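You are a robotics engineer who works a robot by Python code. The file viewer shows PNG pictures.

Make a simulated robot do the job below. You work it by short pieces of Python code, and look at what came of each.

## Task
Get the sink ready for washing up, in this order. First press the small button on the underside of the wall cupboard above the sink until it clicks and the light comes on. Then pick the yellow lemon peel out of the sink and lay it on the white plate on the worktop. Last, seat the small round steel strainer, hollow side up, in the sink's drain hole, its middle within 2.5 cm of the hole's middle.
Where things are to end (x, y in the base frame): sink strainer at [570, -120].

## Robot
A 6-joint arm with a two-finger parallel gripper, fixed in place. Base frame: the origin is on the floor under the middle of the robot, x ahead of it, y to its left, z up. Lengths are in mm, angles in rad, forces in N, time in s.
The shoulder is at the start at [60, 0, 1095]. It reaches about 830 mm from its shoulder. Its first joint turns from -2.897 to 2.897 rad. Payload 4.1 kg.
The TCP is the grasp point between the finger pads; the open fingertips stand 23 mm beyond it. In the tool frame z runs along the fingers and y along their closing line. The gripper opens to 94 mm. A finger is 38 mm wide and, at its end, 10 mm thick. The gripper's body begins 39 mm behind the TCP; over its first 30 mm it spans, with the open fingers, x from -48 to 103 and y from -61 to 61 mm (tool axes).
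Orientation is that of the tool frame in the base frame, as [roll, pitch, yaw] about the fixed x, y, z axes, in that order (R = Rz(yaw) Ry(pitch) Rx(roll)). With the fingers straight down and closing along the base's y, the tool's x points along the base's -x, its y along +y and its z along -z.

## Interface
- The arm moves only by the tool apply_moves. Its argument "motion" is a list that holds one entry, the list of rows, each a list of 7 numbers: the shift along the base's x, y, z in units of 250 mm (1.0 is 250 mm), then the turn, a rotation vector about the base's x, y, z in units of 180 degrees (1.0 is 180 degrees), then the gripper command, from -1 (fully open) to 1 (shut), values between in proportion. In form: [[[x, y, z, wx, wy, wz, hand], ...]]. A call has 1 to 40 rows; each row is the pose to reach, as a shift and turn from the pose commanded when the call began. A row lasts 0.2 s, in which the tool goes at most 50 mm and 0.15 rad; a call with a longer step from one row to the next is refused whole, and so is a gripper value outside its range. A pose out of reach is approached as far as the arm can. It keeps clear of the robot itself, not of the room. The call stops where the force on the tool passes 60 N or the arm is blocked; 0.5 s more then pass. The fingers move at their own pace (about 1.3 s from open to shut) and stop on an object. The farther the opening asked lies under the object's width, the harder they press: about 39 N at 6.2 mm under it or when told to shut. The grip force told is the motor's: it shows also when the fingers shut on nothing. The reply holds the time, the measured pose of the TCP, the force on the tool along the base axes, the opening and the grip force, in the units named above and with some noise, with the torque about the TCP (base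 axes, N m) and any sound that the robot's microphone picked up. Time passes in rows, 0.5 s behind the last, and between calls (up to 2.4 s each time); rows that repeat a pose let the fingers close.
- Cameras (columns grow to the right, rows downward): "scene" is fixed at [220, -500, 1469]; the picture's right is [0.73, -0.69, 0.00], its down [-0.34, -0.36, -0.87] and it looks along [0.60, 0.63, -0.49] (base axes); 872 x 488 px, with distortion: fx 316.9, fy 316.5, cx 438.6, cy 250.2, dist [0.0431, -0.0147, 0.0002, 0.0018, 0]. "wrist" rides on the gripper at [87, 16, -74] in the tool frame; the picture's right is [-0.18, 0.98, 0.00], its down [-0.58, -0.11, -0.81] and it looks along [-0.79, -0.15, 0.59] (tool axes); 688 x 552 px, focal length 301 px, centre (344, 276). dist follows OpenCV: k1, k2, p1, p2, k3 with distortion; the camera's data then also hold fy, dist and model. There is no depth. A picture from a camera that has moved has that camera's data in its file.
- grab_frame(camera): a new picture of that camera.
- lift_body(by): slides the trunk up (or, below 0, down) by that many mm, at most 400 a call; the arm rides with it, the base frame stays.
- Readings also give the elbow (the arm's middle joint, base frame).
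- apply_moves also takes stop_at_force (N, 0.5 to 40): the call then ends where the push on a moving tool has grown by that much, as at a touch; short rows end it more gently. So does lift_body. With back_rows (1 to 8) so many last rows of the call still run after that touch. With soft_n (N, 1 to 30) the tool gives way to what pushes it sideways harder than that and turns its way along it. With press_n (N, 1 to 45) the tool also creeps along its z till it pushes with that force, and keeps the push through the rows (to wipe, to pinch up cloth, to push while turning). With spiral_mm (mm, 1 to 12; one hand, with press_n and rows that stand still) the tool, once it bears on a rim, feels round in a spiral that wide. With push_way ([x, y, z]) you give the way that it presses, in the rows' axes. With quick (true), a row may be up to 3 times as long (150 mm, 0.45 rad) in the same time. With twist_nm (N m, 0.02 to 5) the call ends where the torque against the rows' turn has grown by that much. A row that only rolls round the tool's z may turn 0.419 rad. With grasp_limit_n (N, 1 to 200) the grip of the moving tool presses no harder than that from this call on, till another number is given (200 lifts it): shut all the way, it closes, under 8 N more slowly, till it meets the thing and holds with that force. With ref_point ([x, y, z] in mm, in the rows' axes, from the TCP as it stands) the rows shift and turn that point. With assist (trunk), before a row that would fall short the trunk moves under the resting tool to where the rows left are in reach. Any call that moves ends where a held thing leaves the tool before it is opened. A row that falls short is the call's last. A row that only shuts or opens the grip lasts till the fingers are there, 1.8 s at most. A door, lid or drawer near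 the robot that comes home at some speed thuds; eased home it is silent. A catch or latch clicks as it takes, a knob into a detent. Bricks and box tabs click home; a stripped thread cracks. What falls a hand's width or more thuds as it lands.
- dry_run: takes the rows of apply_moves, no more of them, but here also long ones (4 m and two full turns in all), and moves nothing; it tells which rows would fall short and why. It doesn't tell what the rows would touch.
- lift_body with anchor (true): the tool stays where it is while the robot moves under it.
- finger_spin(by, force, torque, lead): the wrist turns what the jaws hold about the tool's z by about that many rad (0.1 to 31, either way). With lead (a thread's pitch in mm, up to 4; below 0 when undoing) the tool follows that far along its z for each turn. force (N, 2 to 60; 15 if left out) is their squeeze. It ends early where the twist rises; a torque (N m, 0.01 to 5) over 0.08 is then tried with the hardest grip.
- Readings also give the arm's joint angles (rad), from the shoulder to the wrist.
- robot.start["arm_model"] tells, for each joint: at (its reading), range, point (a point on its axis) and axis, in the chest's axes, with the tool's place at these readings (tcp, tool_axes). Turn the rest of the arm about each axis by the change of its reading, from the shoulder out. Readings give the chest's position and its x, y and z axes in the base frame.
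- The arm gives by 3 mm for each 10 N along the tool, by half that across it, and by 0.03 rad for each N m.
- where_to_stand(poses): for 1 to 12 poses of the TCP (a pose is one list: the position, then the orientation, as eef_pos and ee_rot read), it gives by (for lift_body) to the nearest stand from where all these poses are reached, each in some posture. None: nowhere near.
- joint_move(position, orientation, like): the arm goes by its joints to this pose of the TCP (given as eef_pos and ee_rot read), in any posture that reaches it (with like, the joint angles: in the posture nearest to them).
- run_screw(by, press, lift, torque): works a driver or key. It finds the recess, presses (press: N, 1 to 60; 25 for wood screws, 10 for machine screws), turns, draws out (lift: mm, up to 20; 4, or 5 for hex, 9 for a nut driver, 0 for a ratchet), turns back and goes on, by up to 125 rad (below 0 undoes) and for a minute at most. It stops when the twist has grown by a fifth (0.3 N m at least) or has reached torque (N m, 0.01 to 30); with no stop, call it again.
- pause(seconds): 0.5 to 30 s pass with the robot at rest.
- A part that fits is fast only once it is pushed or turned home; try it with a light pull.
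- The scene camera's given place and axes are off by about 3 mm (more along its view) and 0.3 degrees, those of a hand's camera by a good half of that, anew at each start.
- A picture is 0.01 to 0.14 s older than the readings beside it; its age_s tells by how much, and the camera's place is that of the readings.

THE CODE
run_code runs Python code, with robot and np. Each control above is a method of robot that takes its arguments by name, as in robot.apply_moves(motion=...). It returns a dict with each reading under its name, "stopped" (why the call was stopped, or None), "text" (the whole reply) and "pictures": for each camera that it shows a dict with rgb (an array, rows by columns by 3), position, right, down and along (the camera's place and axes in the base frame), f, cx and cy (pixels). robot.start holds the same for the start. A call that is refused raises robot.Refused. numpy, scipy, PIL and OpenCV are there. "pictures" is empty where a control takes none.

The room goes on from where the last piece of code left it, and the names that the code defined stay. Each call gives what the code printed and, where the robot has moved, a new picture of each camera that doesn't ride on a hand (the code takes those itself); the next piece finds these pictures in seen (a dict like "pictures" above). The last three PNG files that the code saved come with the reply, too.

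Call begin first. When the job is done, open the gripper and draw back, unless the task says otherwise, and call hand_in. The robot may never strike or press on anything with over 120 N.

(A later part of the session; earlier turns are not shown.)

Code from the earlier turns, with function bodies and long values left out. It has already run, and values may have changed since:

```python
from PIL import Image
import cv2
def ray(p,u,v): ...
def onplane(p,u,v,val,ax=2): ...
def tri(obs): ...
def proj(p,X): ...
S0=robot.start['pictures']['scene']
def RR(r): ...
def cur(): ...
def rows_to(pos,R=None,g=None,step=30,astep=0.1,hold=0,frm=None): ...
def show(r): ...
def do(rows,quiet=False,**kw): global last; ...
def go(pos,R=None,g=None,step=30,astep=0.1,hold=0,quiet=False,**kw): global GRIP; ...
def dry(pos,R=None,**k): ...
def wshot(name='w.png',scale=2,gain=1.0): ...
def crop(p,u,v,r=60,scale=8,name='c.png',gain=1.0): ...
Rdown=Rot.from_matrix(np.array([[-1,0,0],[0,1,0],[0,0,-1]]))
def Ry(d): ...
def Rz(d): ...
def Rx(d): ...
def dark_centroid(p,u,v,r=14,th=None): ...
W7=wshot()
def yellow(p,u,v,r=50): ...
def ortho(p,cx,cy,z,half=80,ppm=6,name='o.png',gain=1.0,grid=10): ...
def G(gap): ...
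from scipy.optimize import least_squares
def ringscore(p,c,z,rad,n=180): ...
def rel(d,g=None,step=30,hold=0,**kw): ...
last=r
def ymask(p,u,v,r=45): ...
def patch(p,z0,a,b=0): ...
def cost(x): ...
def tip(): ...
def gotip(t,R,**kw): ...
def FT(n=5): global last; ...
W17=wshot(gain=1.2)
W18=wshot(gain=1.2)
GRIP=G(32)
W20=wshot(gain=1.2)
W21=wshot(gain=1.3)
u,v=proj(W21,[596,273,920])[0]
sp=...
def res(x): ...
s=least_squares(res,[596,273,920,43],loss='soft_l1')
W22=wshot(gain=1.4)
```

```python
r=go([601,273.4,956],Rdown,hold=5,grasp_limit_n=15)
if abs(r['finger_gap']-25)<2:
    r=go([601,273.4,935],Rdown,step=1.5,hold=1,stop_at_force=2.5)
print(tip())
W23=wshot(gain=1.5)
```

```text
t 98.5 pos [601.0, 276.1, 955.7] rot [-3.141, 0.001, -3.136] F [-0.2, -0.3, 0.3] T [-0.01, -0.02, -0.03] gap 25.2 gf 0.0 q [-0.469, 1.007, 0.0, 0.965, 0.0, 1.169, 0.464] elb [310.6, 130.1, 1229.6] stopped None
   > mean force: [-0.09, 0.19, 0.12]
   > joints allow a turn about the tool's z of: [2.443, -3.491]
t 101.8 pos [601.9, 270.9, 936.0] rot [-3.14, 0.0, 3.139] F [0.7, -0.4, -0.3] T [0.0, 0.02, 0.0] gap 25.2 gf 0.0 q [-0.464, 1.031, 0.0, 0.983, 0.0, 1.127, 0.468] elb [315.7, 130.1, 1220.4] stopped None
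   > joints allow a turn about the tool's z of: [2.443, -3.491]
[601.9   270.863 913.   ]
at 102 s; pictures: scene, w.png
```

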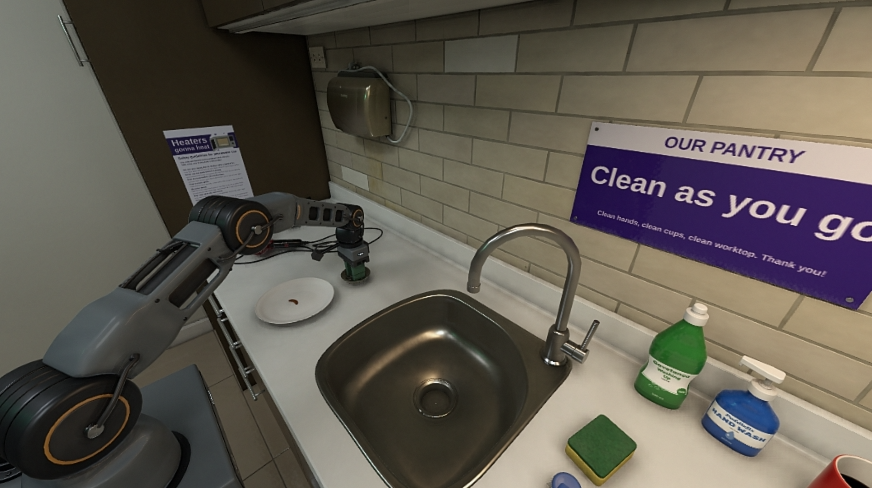

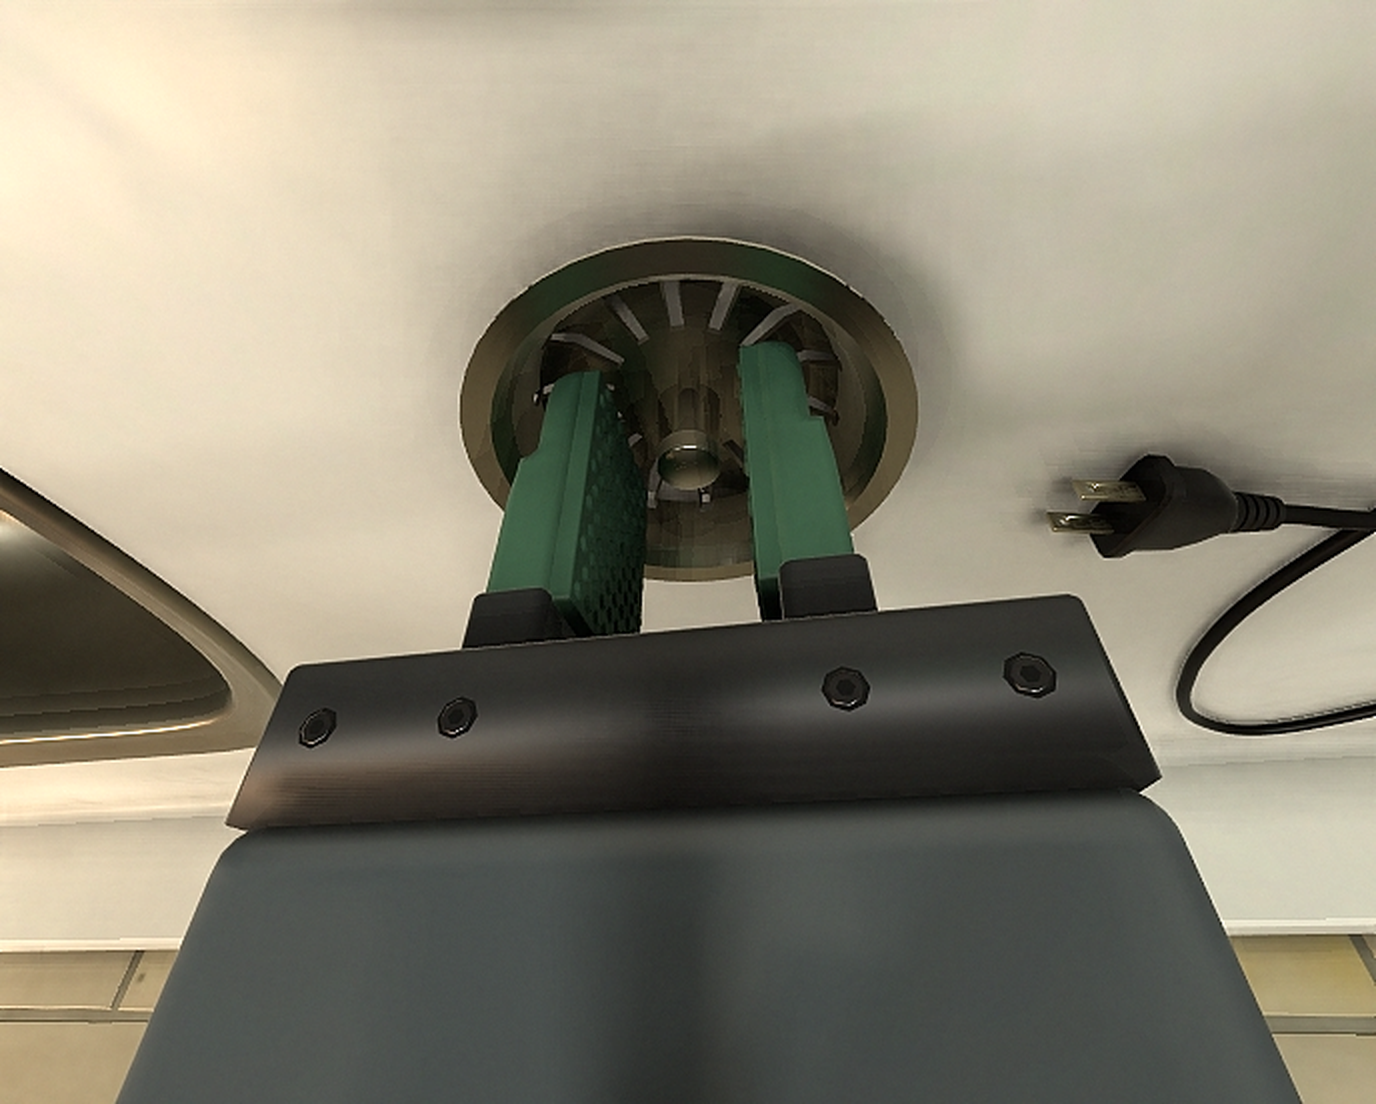

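```python
r=do([[0,0.5/250,-1.5/250,0,0,0,GRIP]]*2,stop_at_force=2.5,quiet=True)
GRIP=1.0
r=do([[0,0,0,0,0,0,1.0]]*8,grasp_limit_n=15)
Zgrasp=last['eef_pos'][2]
W24=wshot('w1.png',gain=1.5)
r=rel([0,0,25],step=4,hold=3)
W25=wshot(gain=1.5)
```

```text
t 105.2 pos [601.3, 271.9, 934.1] rot [-3.139, 0.0, 3.139] F [0.4, 0.0, 0.9] T [-0.01, 0.02, -0.02] gap 12.0 gf 12.2 q [-0.464, 1.033, 0.0, 0.984, 0.0, 1.126, 0.469] elb [315.9, 129.4, 1225.9] stopped None
   > mean force: [0.03, 0.05, 0.45]
   > joints allow a turn about the tool's z of: [2.443, -3.491]
t 107.2 pos [601.2, 272.3, 960.1] rot [-3.139, 0.0, 3.139] F [-0.2, -0.2, -0.3] T [0.0, -0.01, -0.02] gap 12.0 gf 12.3 q [-0.466, 0.997, 0.0, 0.976, 0.0, 1.171, 0.469] elb [312.8, 124.4, 1236.7] stopped None
   > mean force: [-0.22, -0.13, -0.32]
   > joints allow a turn about the tool's z of: [2.443, -3.491]
at 107 s; pictures: scene, w1.png, w.png
```

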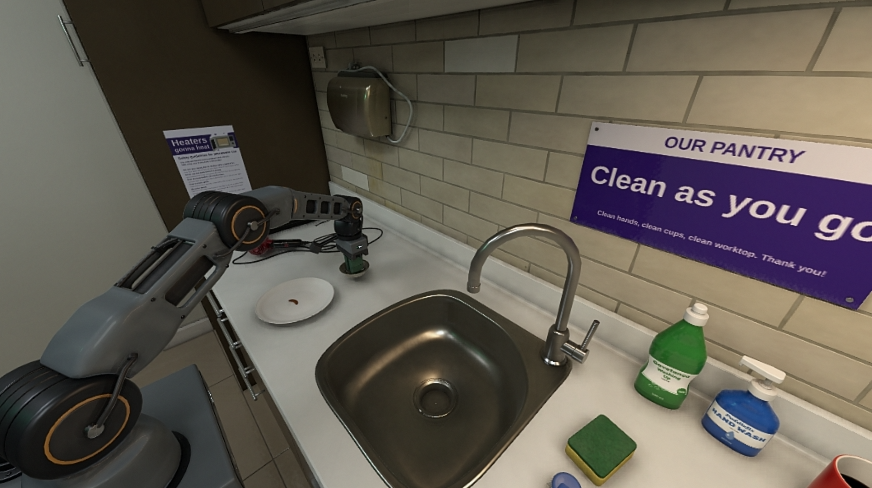

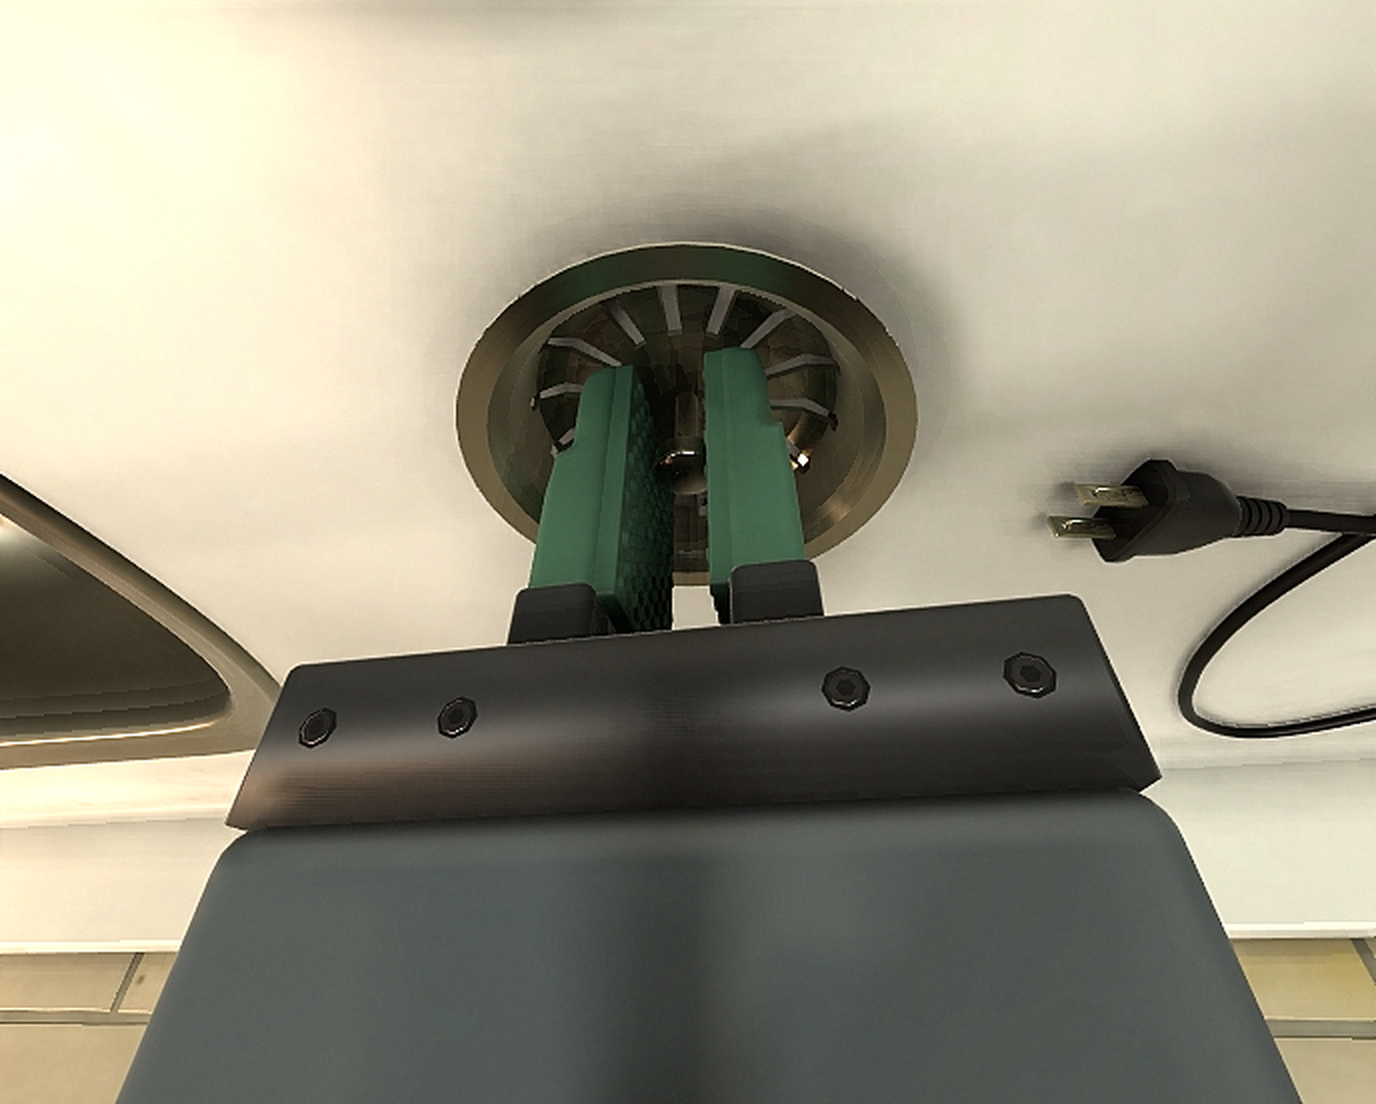

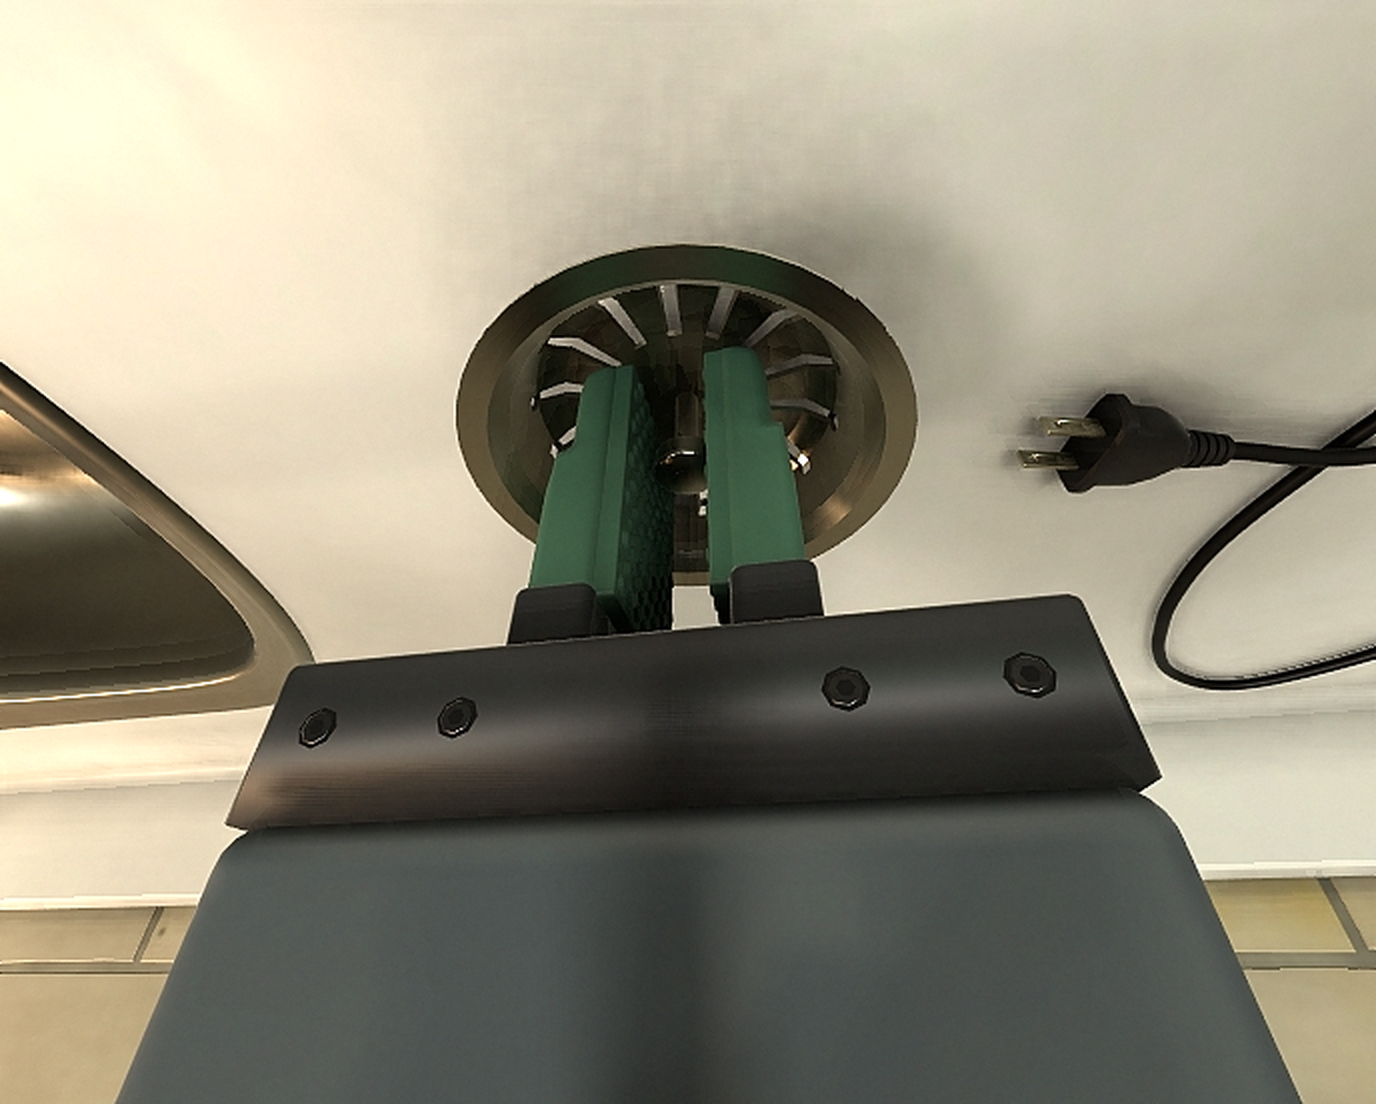

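```python
r=go([590,262,990],Rdown,step=15,quiet=True)
r=go([500,60,990],Rdown,step=25,quiet=True)
r=go([495,-70,975],Rdown,step=25)
r=go([510,-90,850],Rdown,step=20,hold=1)
W26=wshot('w1.png',gain=1.3)
```

```text
t 112.0 pos [494.9, -72.4, 977.2] rot [-3.134, -0.003, 3.14] F [0.3, 0.5, 0.1] T [-0.01, 0.03, 0.0] gap 12.0 gf 12.5 q [0.161, 0.459, 0.0, 1.869, -0.01, 0.817, -0.154] elb [229.0, -26.9, 1362.5] stopped None
   > joints allow a turn about the tool's z of: [3.142, -2.793]
t 113.8 pos [511.0, -87.6, 851.3] rot [-3.141, 0.002, 3.141] F [0.4, 0.2, -0.4] T [0.0, 0.01, -0.02] gap 12.0 gf 12.1 q [0.19, 0.784, 0.0, 1.784, -0.003, 0.572, -0.187] elb [300.8, -47.5, 1289.3] stopped None
   > joints allow a turn about the tool's z of: [3.142, -2.793]
at 114 s; pictures: scene, w1.png
```

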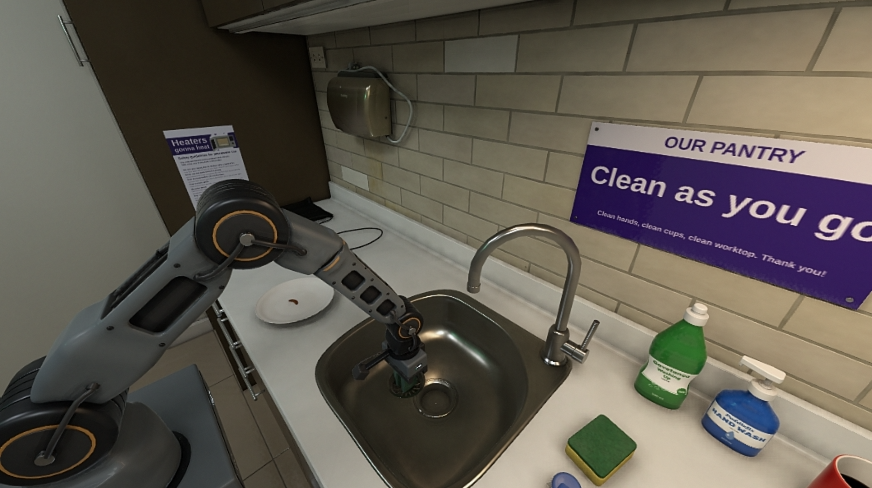

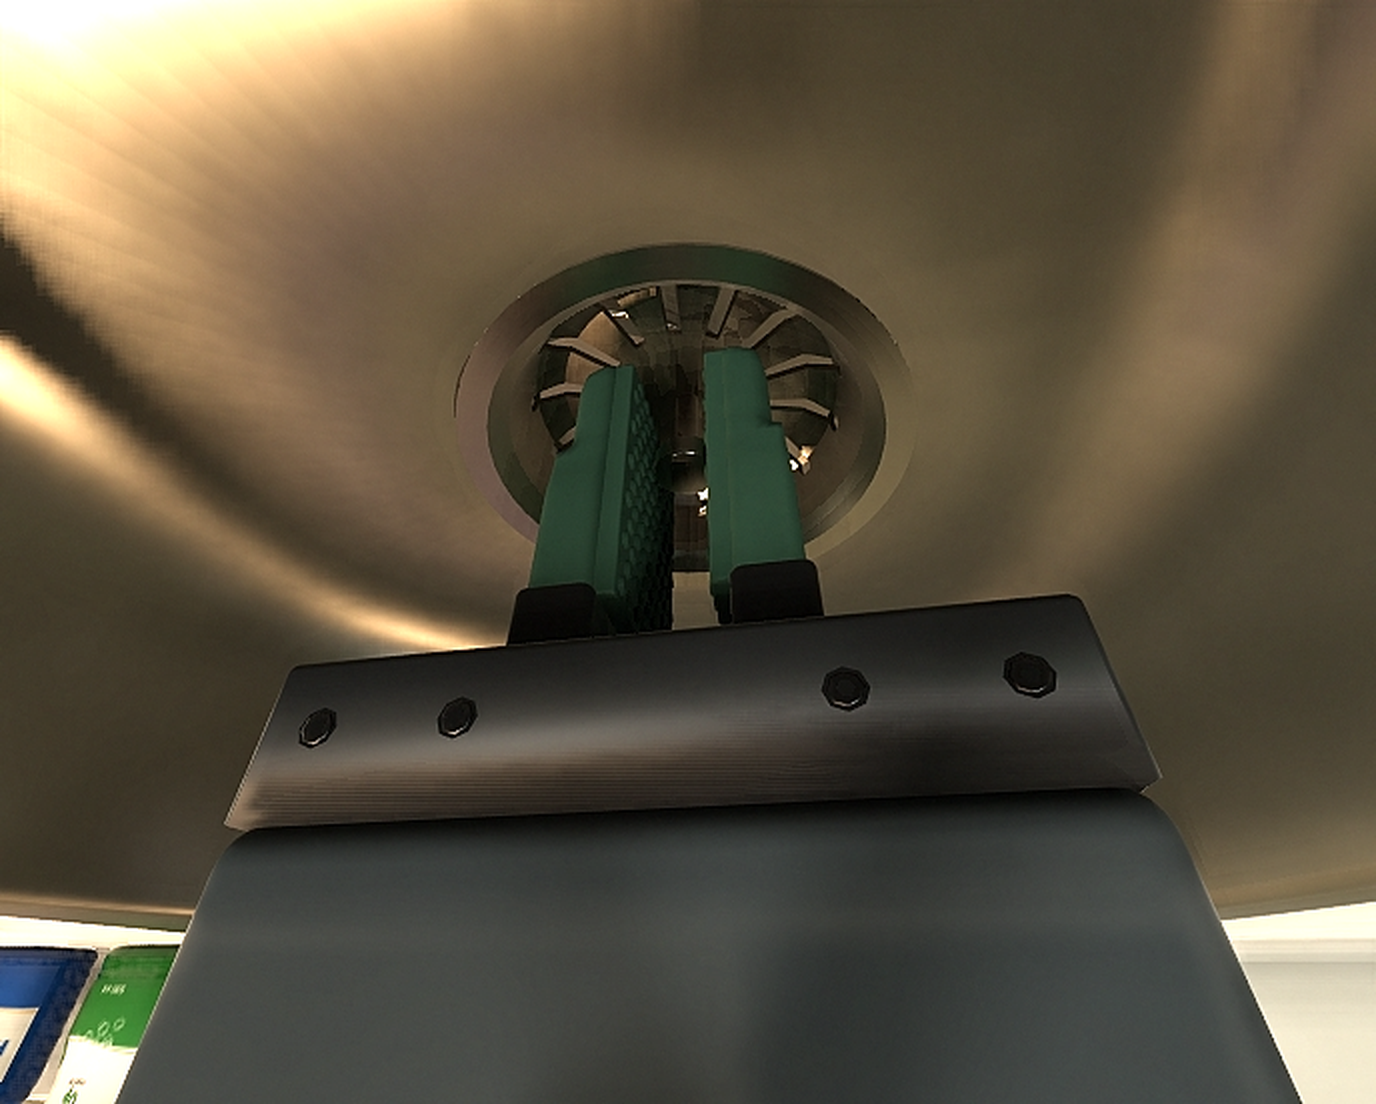

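```python
r=go([530,-102,825],Rdown,step=12,quiet=True)
r=go([569,-125,812],Rdown,step=10,hold=3,stop_at_force=5)
W27=wshot(gain=1.4)
def overlay(p,circs,name='ov.png',gain=1.5,sc=3,box=(180,40,520,330)):
    a=cv2.resize(np.clip(p['rgb']*float(gain),0,255).astype(np.uint8),None,fx=sc,fy=sc,interpolation=cv2.INTER_CUBIC)
    th=np.linspace(0,2*np.pi,48,endpoint=False)
    for c,rad,col in circs:
        X=np.stack([c[0]+rad*np.cos(th),c[1]+rad*np.sin(th),np.full(len(th),c[2])],1)
        for u,v in proj(p,X): cv2.circle(a,(int((u+.5)*sc),int((v+.5)*sc)),2,col,-1)
    Image.fromarray(a[box[1]*sc:box[3]*sc,box[0]*sc:box[2]*sc]).save(name)
p0,_=cur()
overlay(W27,[((569.4,-125.2,763),55.3,(0,255,255)),(p0+[0,0,-13],44.5,(255,0,255))])
```

```text
t 117.4 pos [570.8, -123.5, 812.7] rot [3.139, -0.003, 3.14] F [0.7, 0.3, -0.7] T [0.0, -0.01, 0.02] gap 12.0 gf 13.1 q [0.239, 1.018, 0.0, 1.44, 0.005, 0.688, -0.241] elb [336.2, -69.7, 1229.0] stopped None
   > mean force: [0.48, 0.14, -0.65]
   > joints allow a turn about the tool's z of: [3.142, -2.618]
at 117 s; pictures: scene, w.png, ov.png
```

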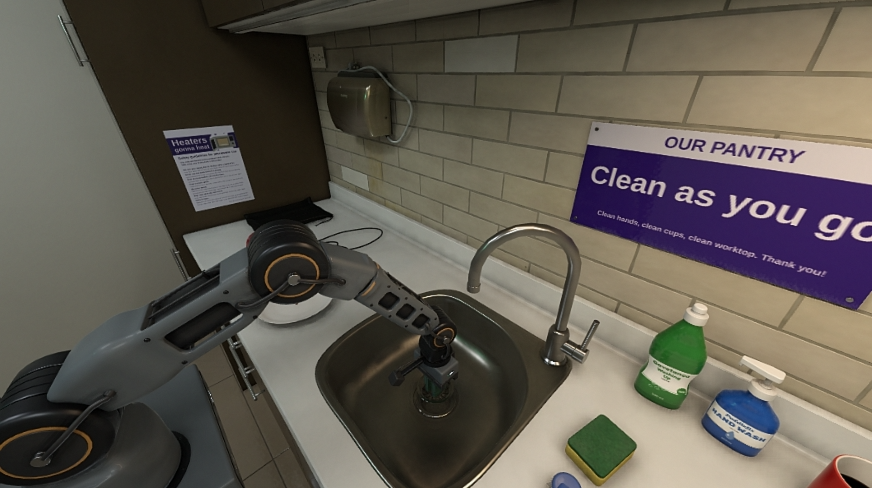

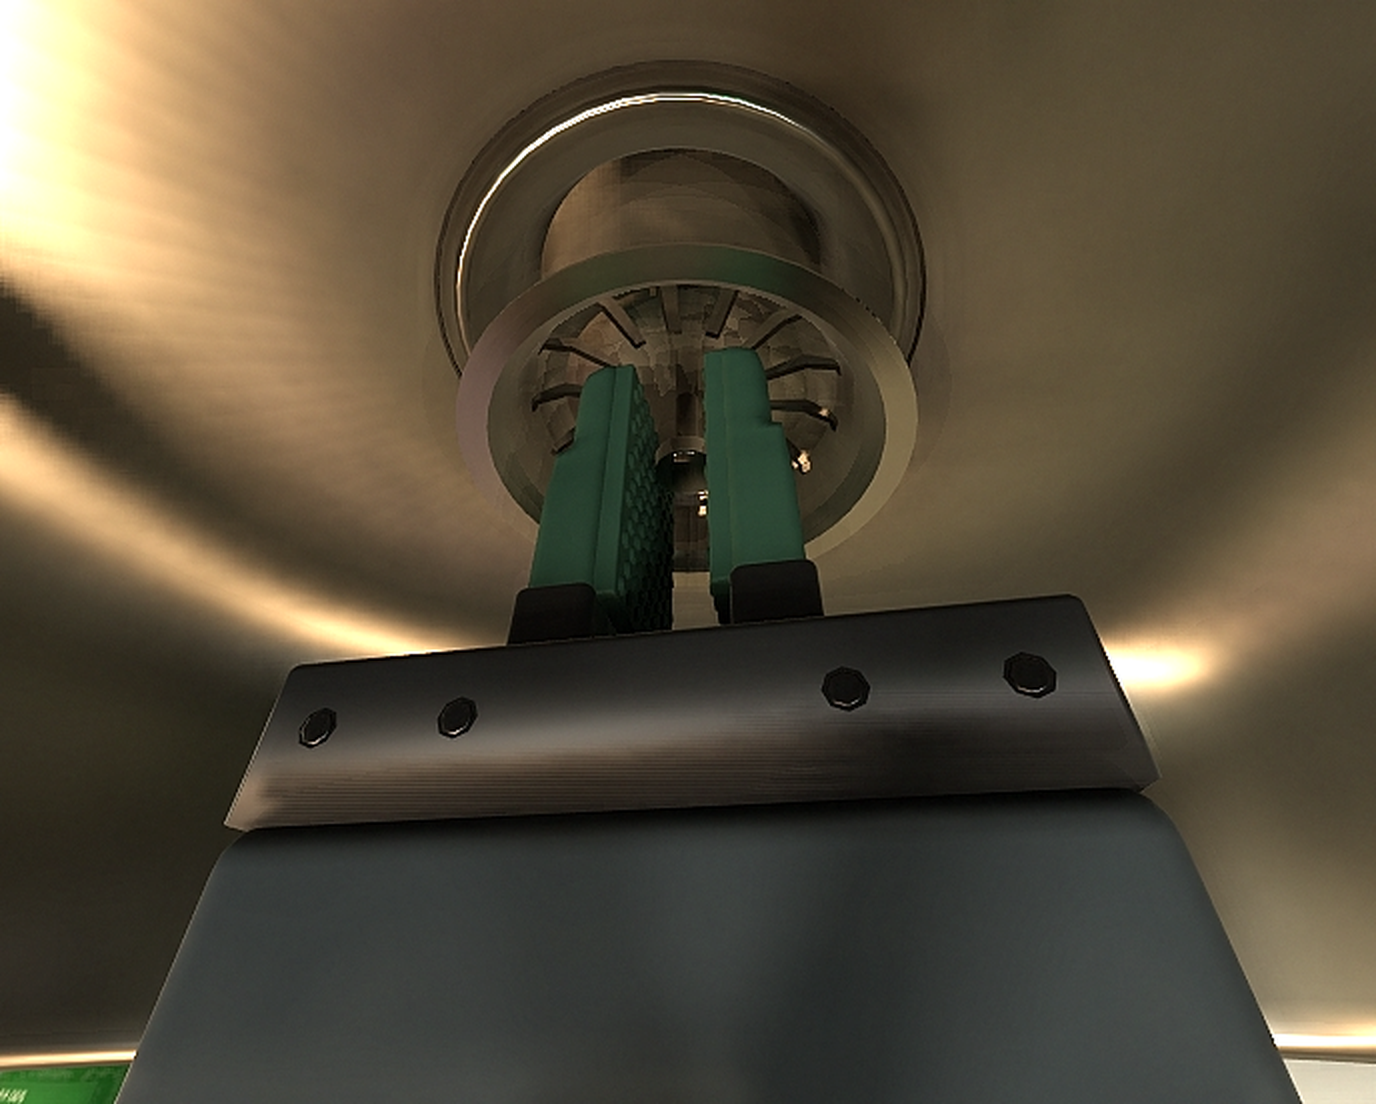

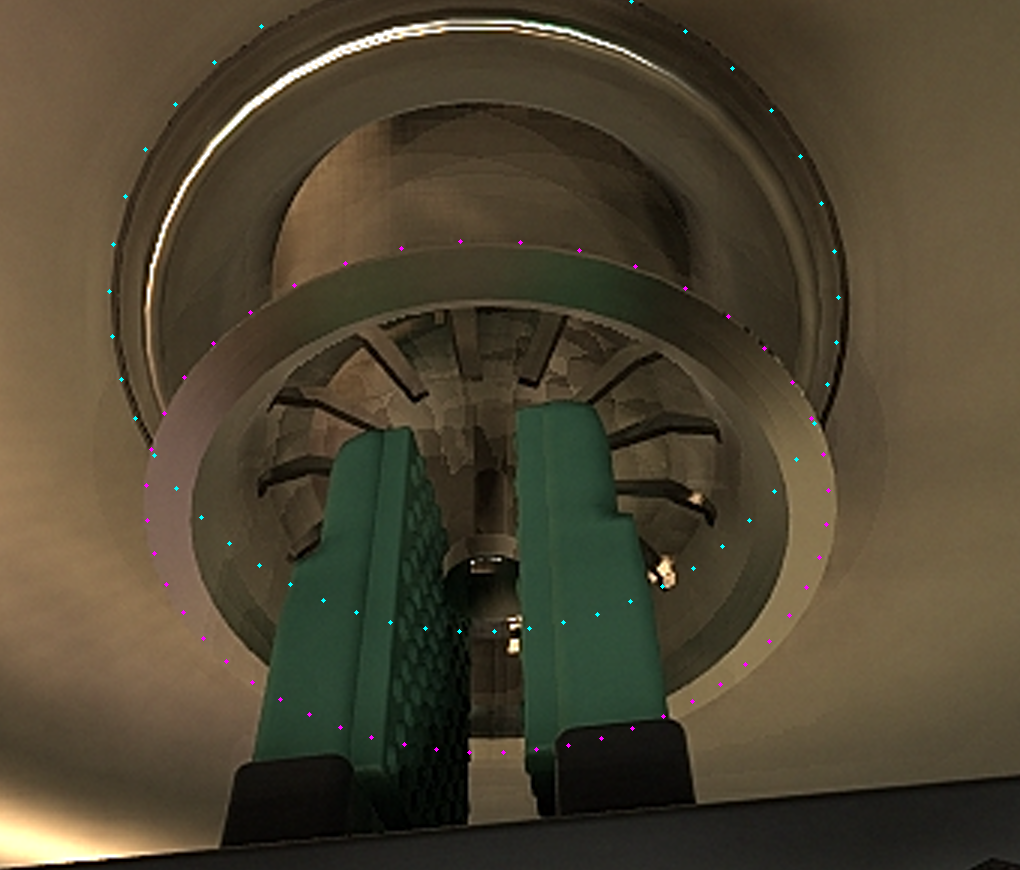

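```python
r=go([569.6,-124.4,792],Rdown,step=3,stop_at_force=3)
if not r['stopped']:
    r=rel([0,0,-30],step=0.8,stop_at_force=3)
W28=wshot(gain=1.4)
p0,_=cur()
overlay(W28,[((569.4,-124.5,762),55.3,(0,255,255)),(p0+[0,0,-13],44.5,(255,0,255))])
```

```text
t 119.3 pos [568.7, -127.5, 791.0] rot [3.139, -0.003, 3.14] F [0.7, -0.3, -0.3] T [-0.04, 0.0, 0.0] gap 12.0 gf 12.1 q [0.244, 1.066, 0.0, 1.419, 0.005, 0.66, -0.248] elb [340.4, -69.6, 1214.6] stopped None
   > joints allow a turn about the tool's z of: [3.142, -2.618]
t 124.9 pos [567.6, -124.8, 775.1] rot [3.139, -0.003, -3.141] F [0.2, 0.5, 0.2] T [-0.05, 0.05, 0.02] gap 12.0 gf 12.7 q [0.243, 1.108, 0.0, 1.401, 0.003, 0.637, -0.246] elb [348.5, -70.0, 1201.9] stopped stopped in row 26: the force on the tool changed by as much as was asked; the commanded pose now lies on the row's line, as far along as the tool got
   > joints allow a turn about the tool's z of: [3.142, -2.618]
   > stopped in row 26: the force on the tool changed by as much as was asked; the commanded pose now lies on the row's line, as far along as the tool got
at 125 s; pictures: scene, w.png, ov.png
```

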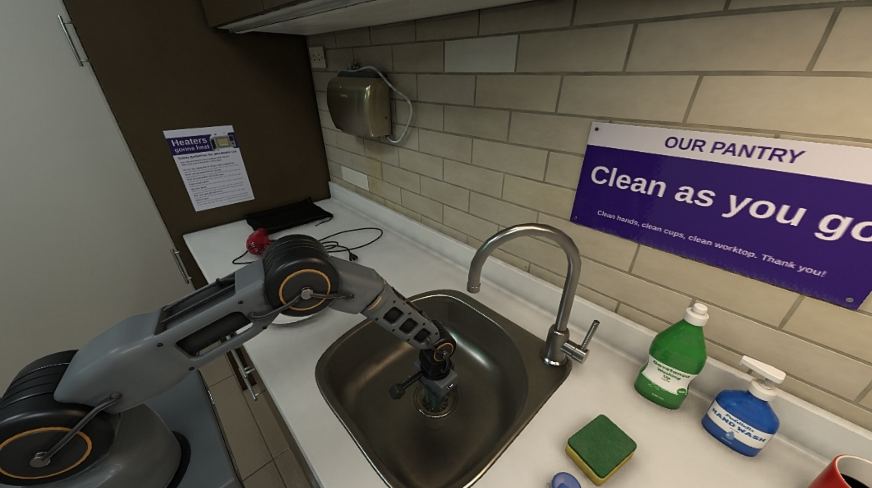

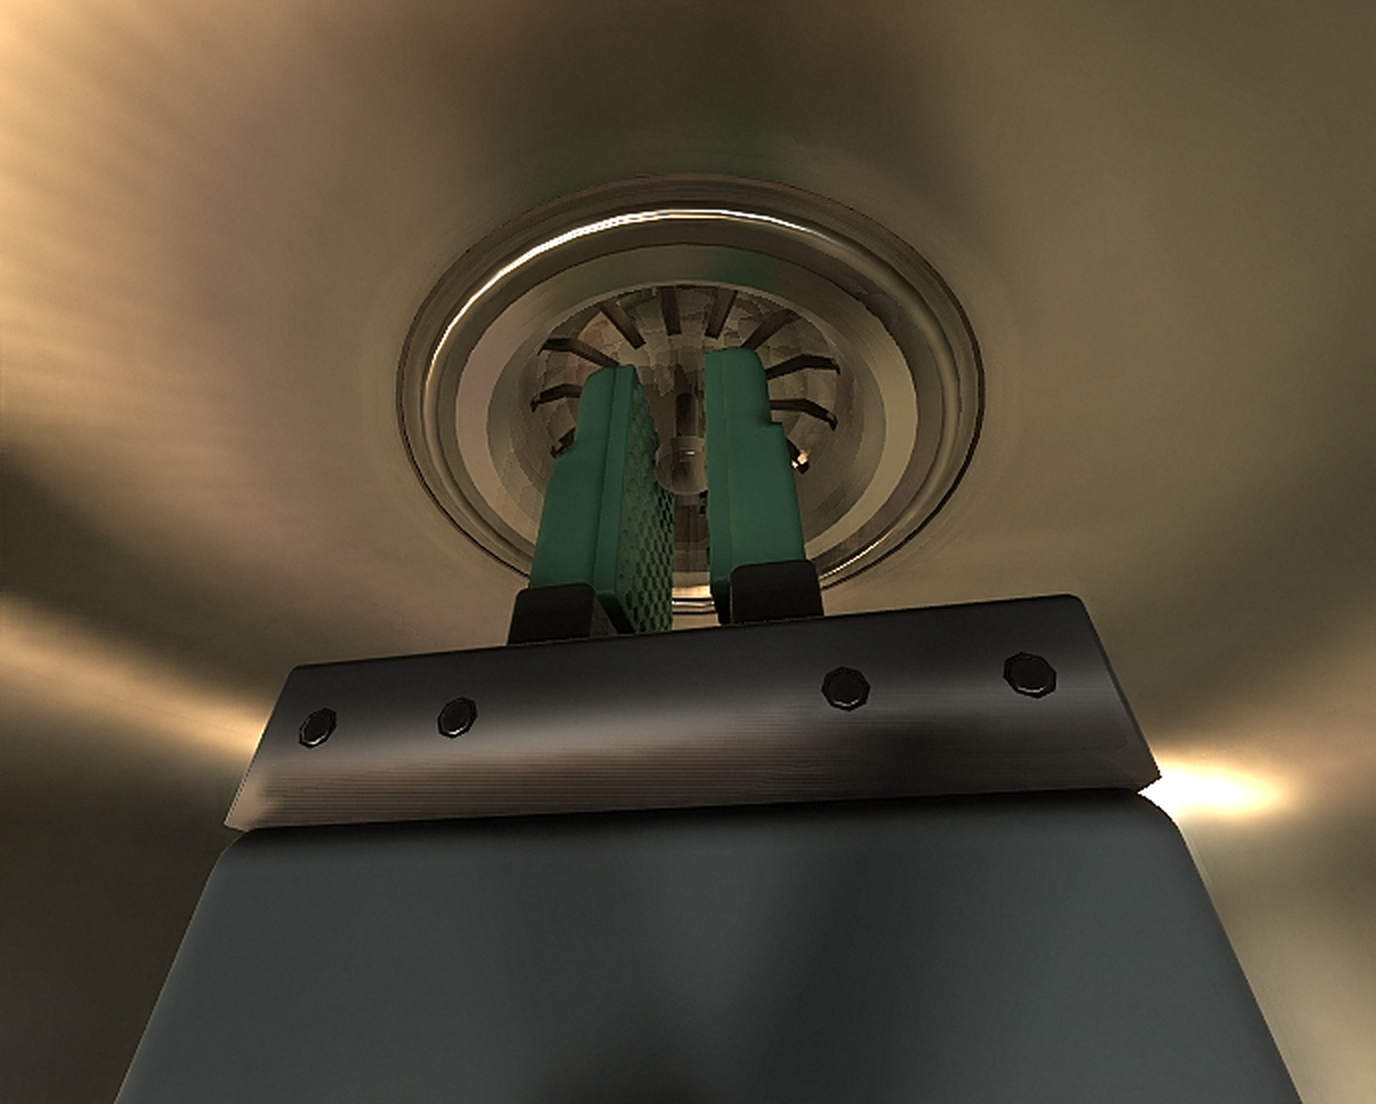

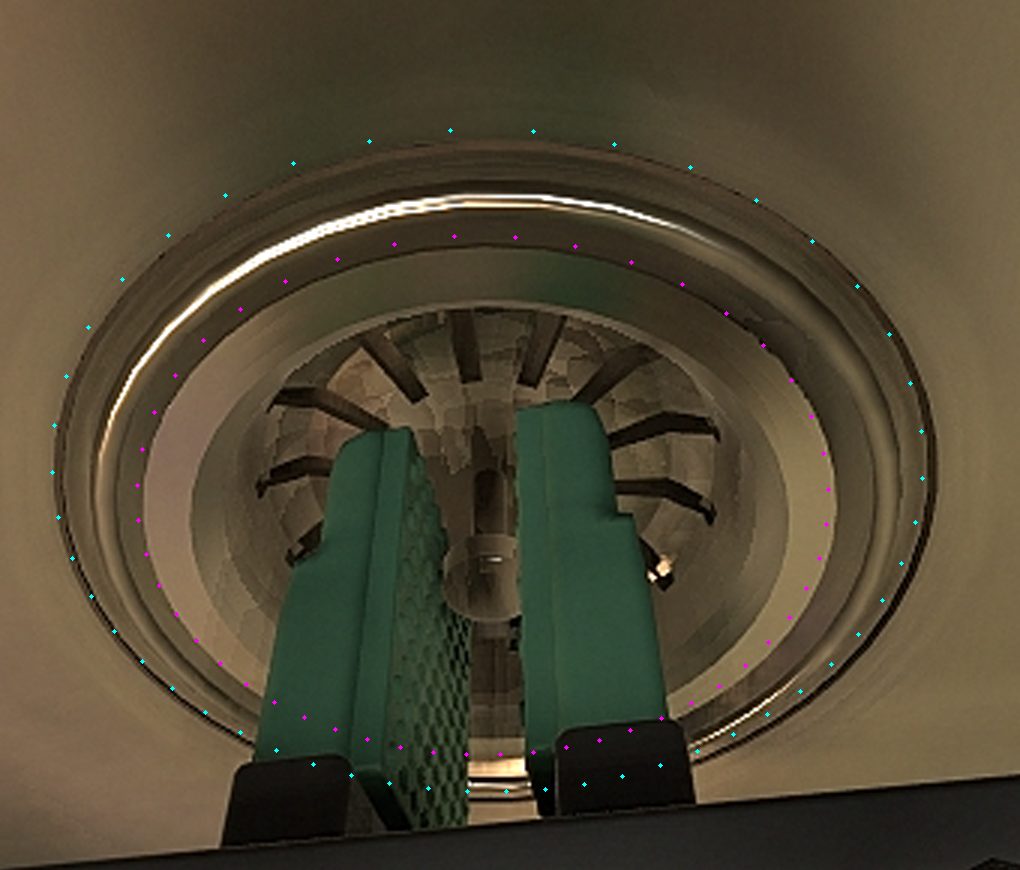

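```python
r=do([[0.8/250,0,0.5/250,0,0,0,1.0],[1.6/250,0,0.5/250,0,0,0,1.0],[1.6/250,0,0.5/250,0,0,0,1.0]],stop_at_force=4)
r=rel([0,0,-6],step=0.5,stop_at_force=3.5)
GRIP=G(23)
r=do([[0,0,0,0,0,0,G(g)] for g in (17,20,23,23,23,23)])
W29=wshot('w1.png',gain=1.4)
if r['finger_gap']>20:
    r=rel([0,0,20],step=3)
    r=rel([0,0,30],step=10,hold=2)
W30=wshot(gain=1.4)
```

```text
t 125.7 pos [569.2, -124.9, 774.6] rot [3.139, -0.003, 3.14] F [-0.6, -0.5, 0.0] T [-0.01, 0.0, -0.02] gap 12.0 gf 12.7 q [0.243, 1.108, 0.0, 1.396, 0.005, 0.641, -0.244] elb [348.5, -70.0, 1201.9] stopped None
   > joints allow a turn about the tool's z of: [3.142, -2.618]
t 127.5 pos [570.3, -125.9, 774.6] rot [3.139, -0.003, 3.14] F [-0.9, 0.0, 0.1] T [-0.01, -0.01, -0.01] gap 12.0 gf 12.5 q [0.244, 1.114, 0.0, 1.388, 0.005, 0.644, -0.246] elb [346.0, -69.7, 1200.3] stopped stopped in row 6: the force on the tool changed by as much as was asked; the commanded pose now lies on the row's line, as far along as the tool got
   > joints allow a turn about the tool's z of: [3.142, -2.618]
   > stopped in row 6: the force on the tool changed by as much as was asked; the commanded pose now lies on the row's line, as far along as the tool got
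t 129.1 pos [570.1, -125.6, 774.3] rot [-3.14, 0.004, 3.141] F [0.6, 1.4, 0.2] T [0.01, 0.01, 0.02] gap 22.9 gf 0.1 q [0.241, 1.112, 0.0, 1.396, -0.002, 0.632, -0.239] elb [346.9, -73.5, 1202.9] stopped None
   > mean force: [-0.06, 0.04, -0.09]
   > joints allow a turn about the tool's z of: [3.142, -2.618]
t 130.8 pos [570.2, -126.1, 792.4] rot [-3.14, 0.004, 3.141] F [0.3, -0.5, -0.5] T [-0.01, -0.03, -0.03] gap 22.9 gf 0.1 q [0.243, 1.063, 0.0, 1.421, -0.002, 0.654, -0.241] elb [340.5, -70.5, 1214.4] stopped None
   > joints allow a turn about the tool's z of: [3.142, -2.618]
t 132.0 pos [569.4, -124.6, 821.7] rot [-3.14, 0.004, 3.141] F [-0.1, 0.2, -0.1] T [-0.03, 0.02, -0.01] gap 22.9 gf 0.0 q [0.239, 0.99, 0.0, 1.459, -0.002, 0.689, -0.236] elb [331.1, -65.9, 1234.5] stopped None
   > mean force: [0.3, -0.04, 0.41]
   > joints allow a turn about the tool's z of: [3.142, -2.618]
at 132 s; pictures: scene, w1.png, w.png
```

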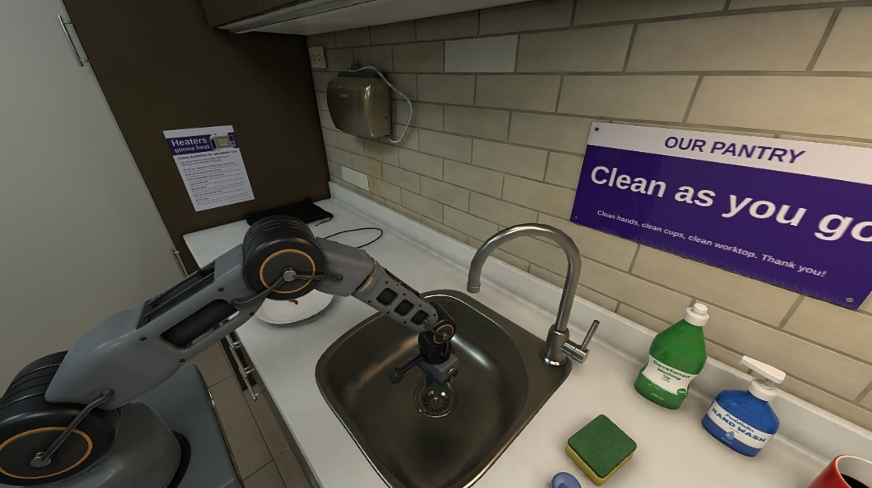

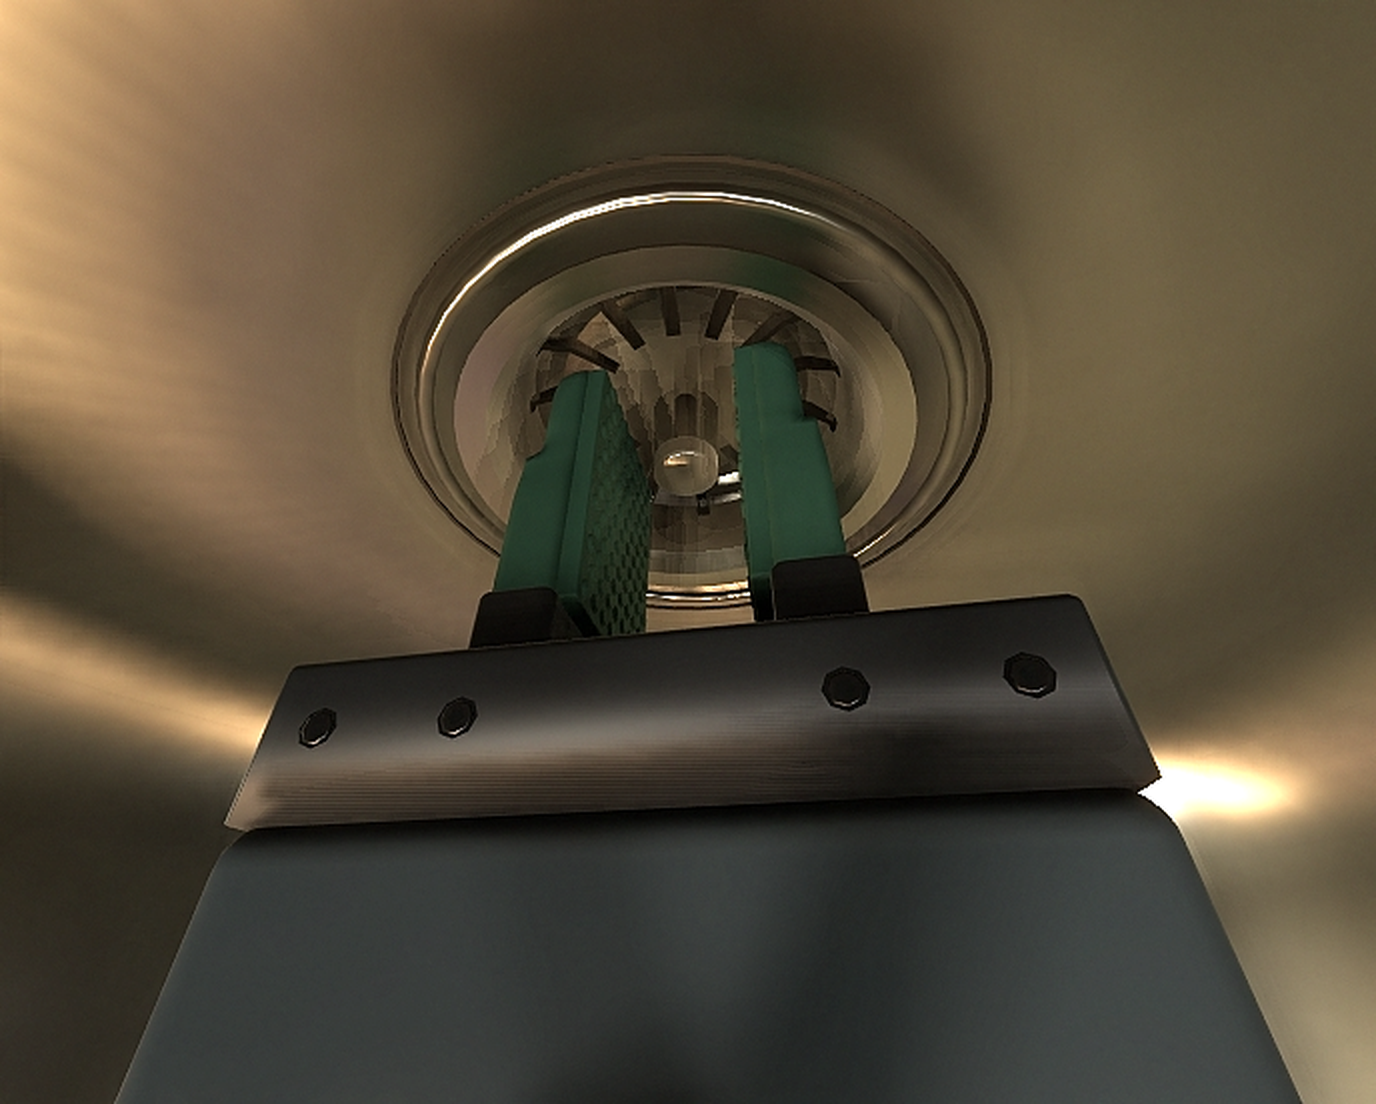

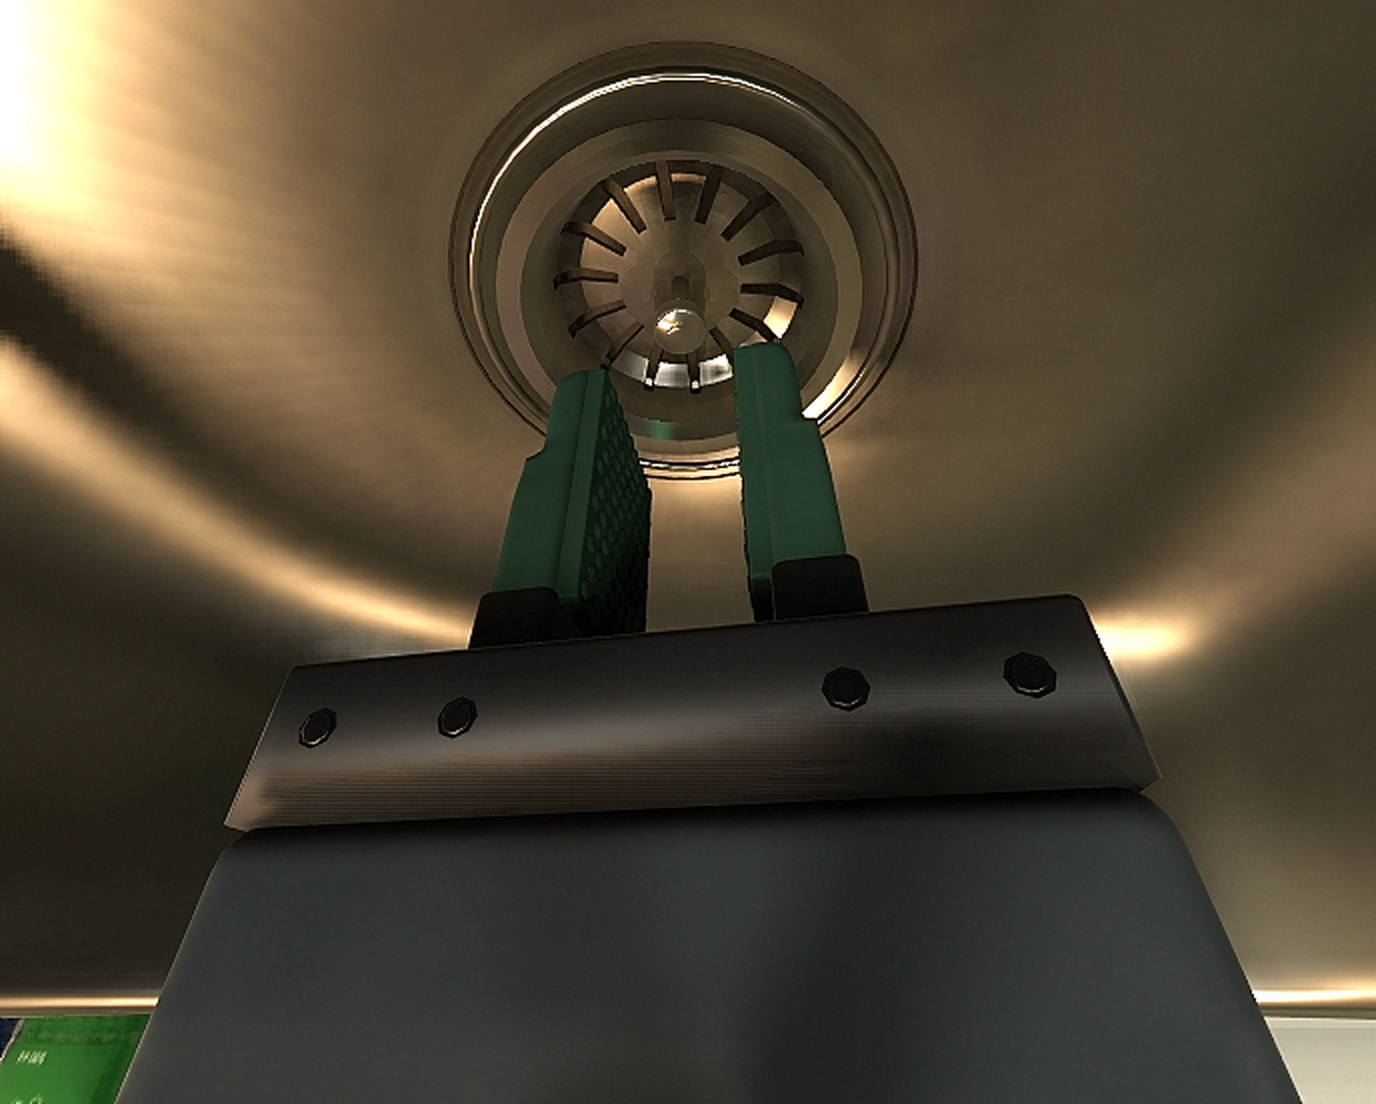

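```python
r=go([505,-88,845],Rdown,step=15,quiet=True)
r=go([485,-75,930],Rdown,g=-1,step=25,hold=2,quiet=True)
W31=wshot('w1.png',gain=1.3)
print('knob',tri([(W29,343,232.5),(W30,339.3,163)]))
r=go([450,-40,1080],Rdown,step=30,quiet=True)
r=go([410,0,1200],Rdown,step=30,hold=3)
W32=wshot(gain=1.0)
Sf=robot.grab_frame(camera='scene')['pictures']['scene']
Image.fromarray(np.vstack([S0['rgb'],Sf['rgb']])).resize((1308,1464),Image.LANCZOS).save('cmp.png')
```

```text
knob (array([ 578.318, -126.945,  753.433]), array([0.204, 0.204]))
t 138.3 pos [410.2, -1.8, 1199.6] rot [3.141, -0.002, -3.135] F [0.9, 0.2, -0.2] T [0.03, -0.01, 0.0] gap 94.0 gf 0.0 q [0.005, -0.072, 0.0, 1.848, 0.0, 1.368, -0.012] elb [74.5, 0.1, 1409.0] stopped None
   > mean force: [-0.42, 0.43, 0.1]
   > joints allow a turn about the tool's z of: [2.967, -2.967]
at 138 s; pictures: scene, w1.png, w.png, cmp.png
```

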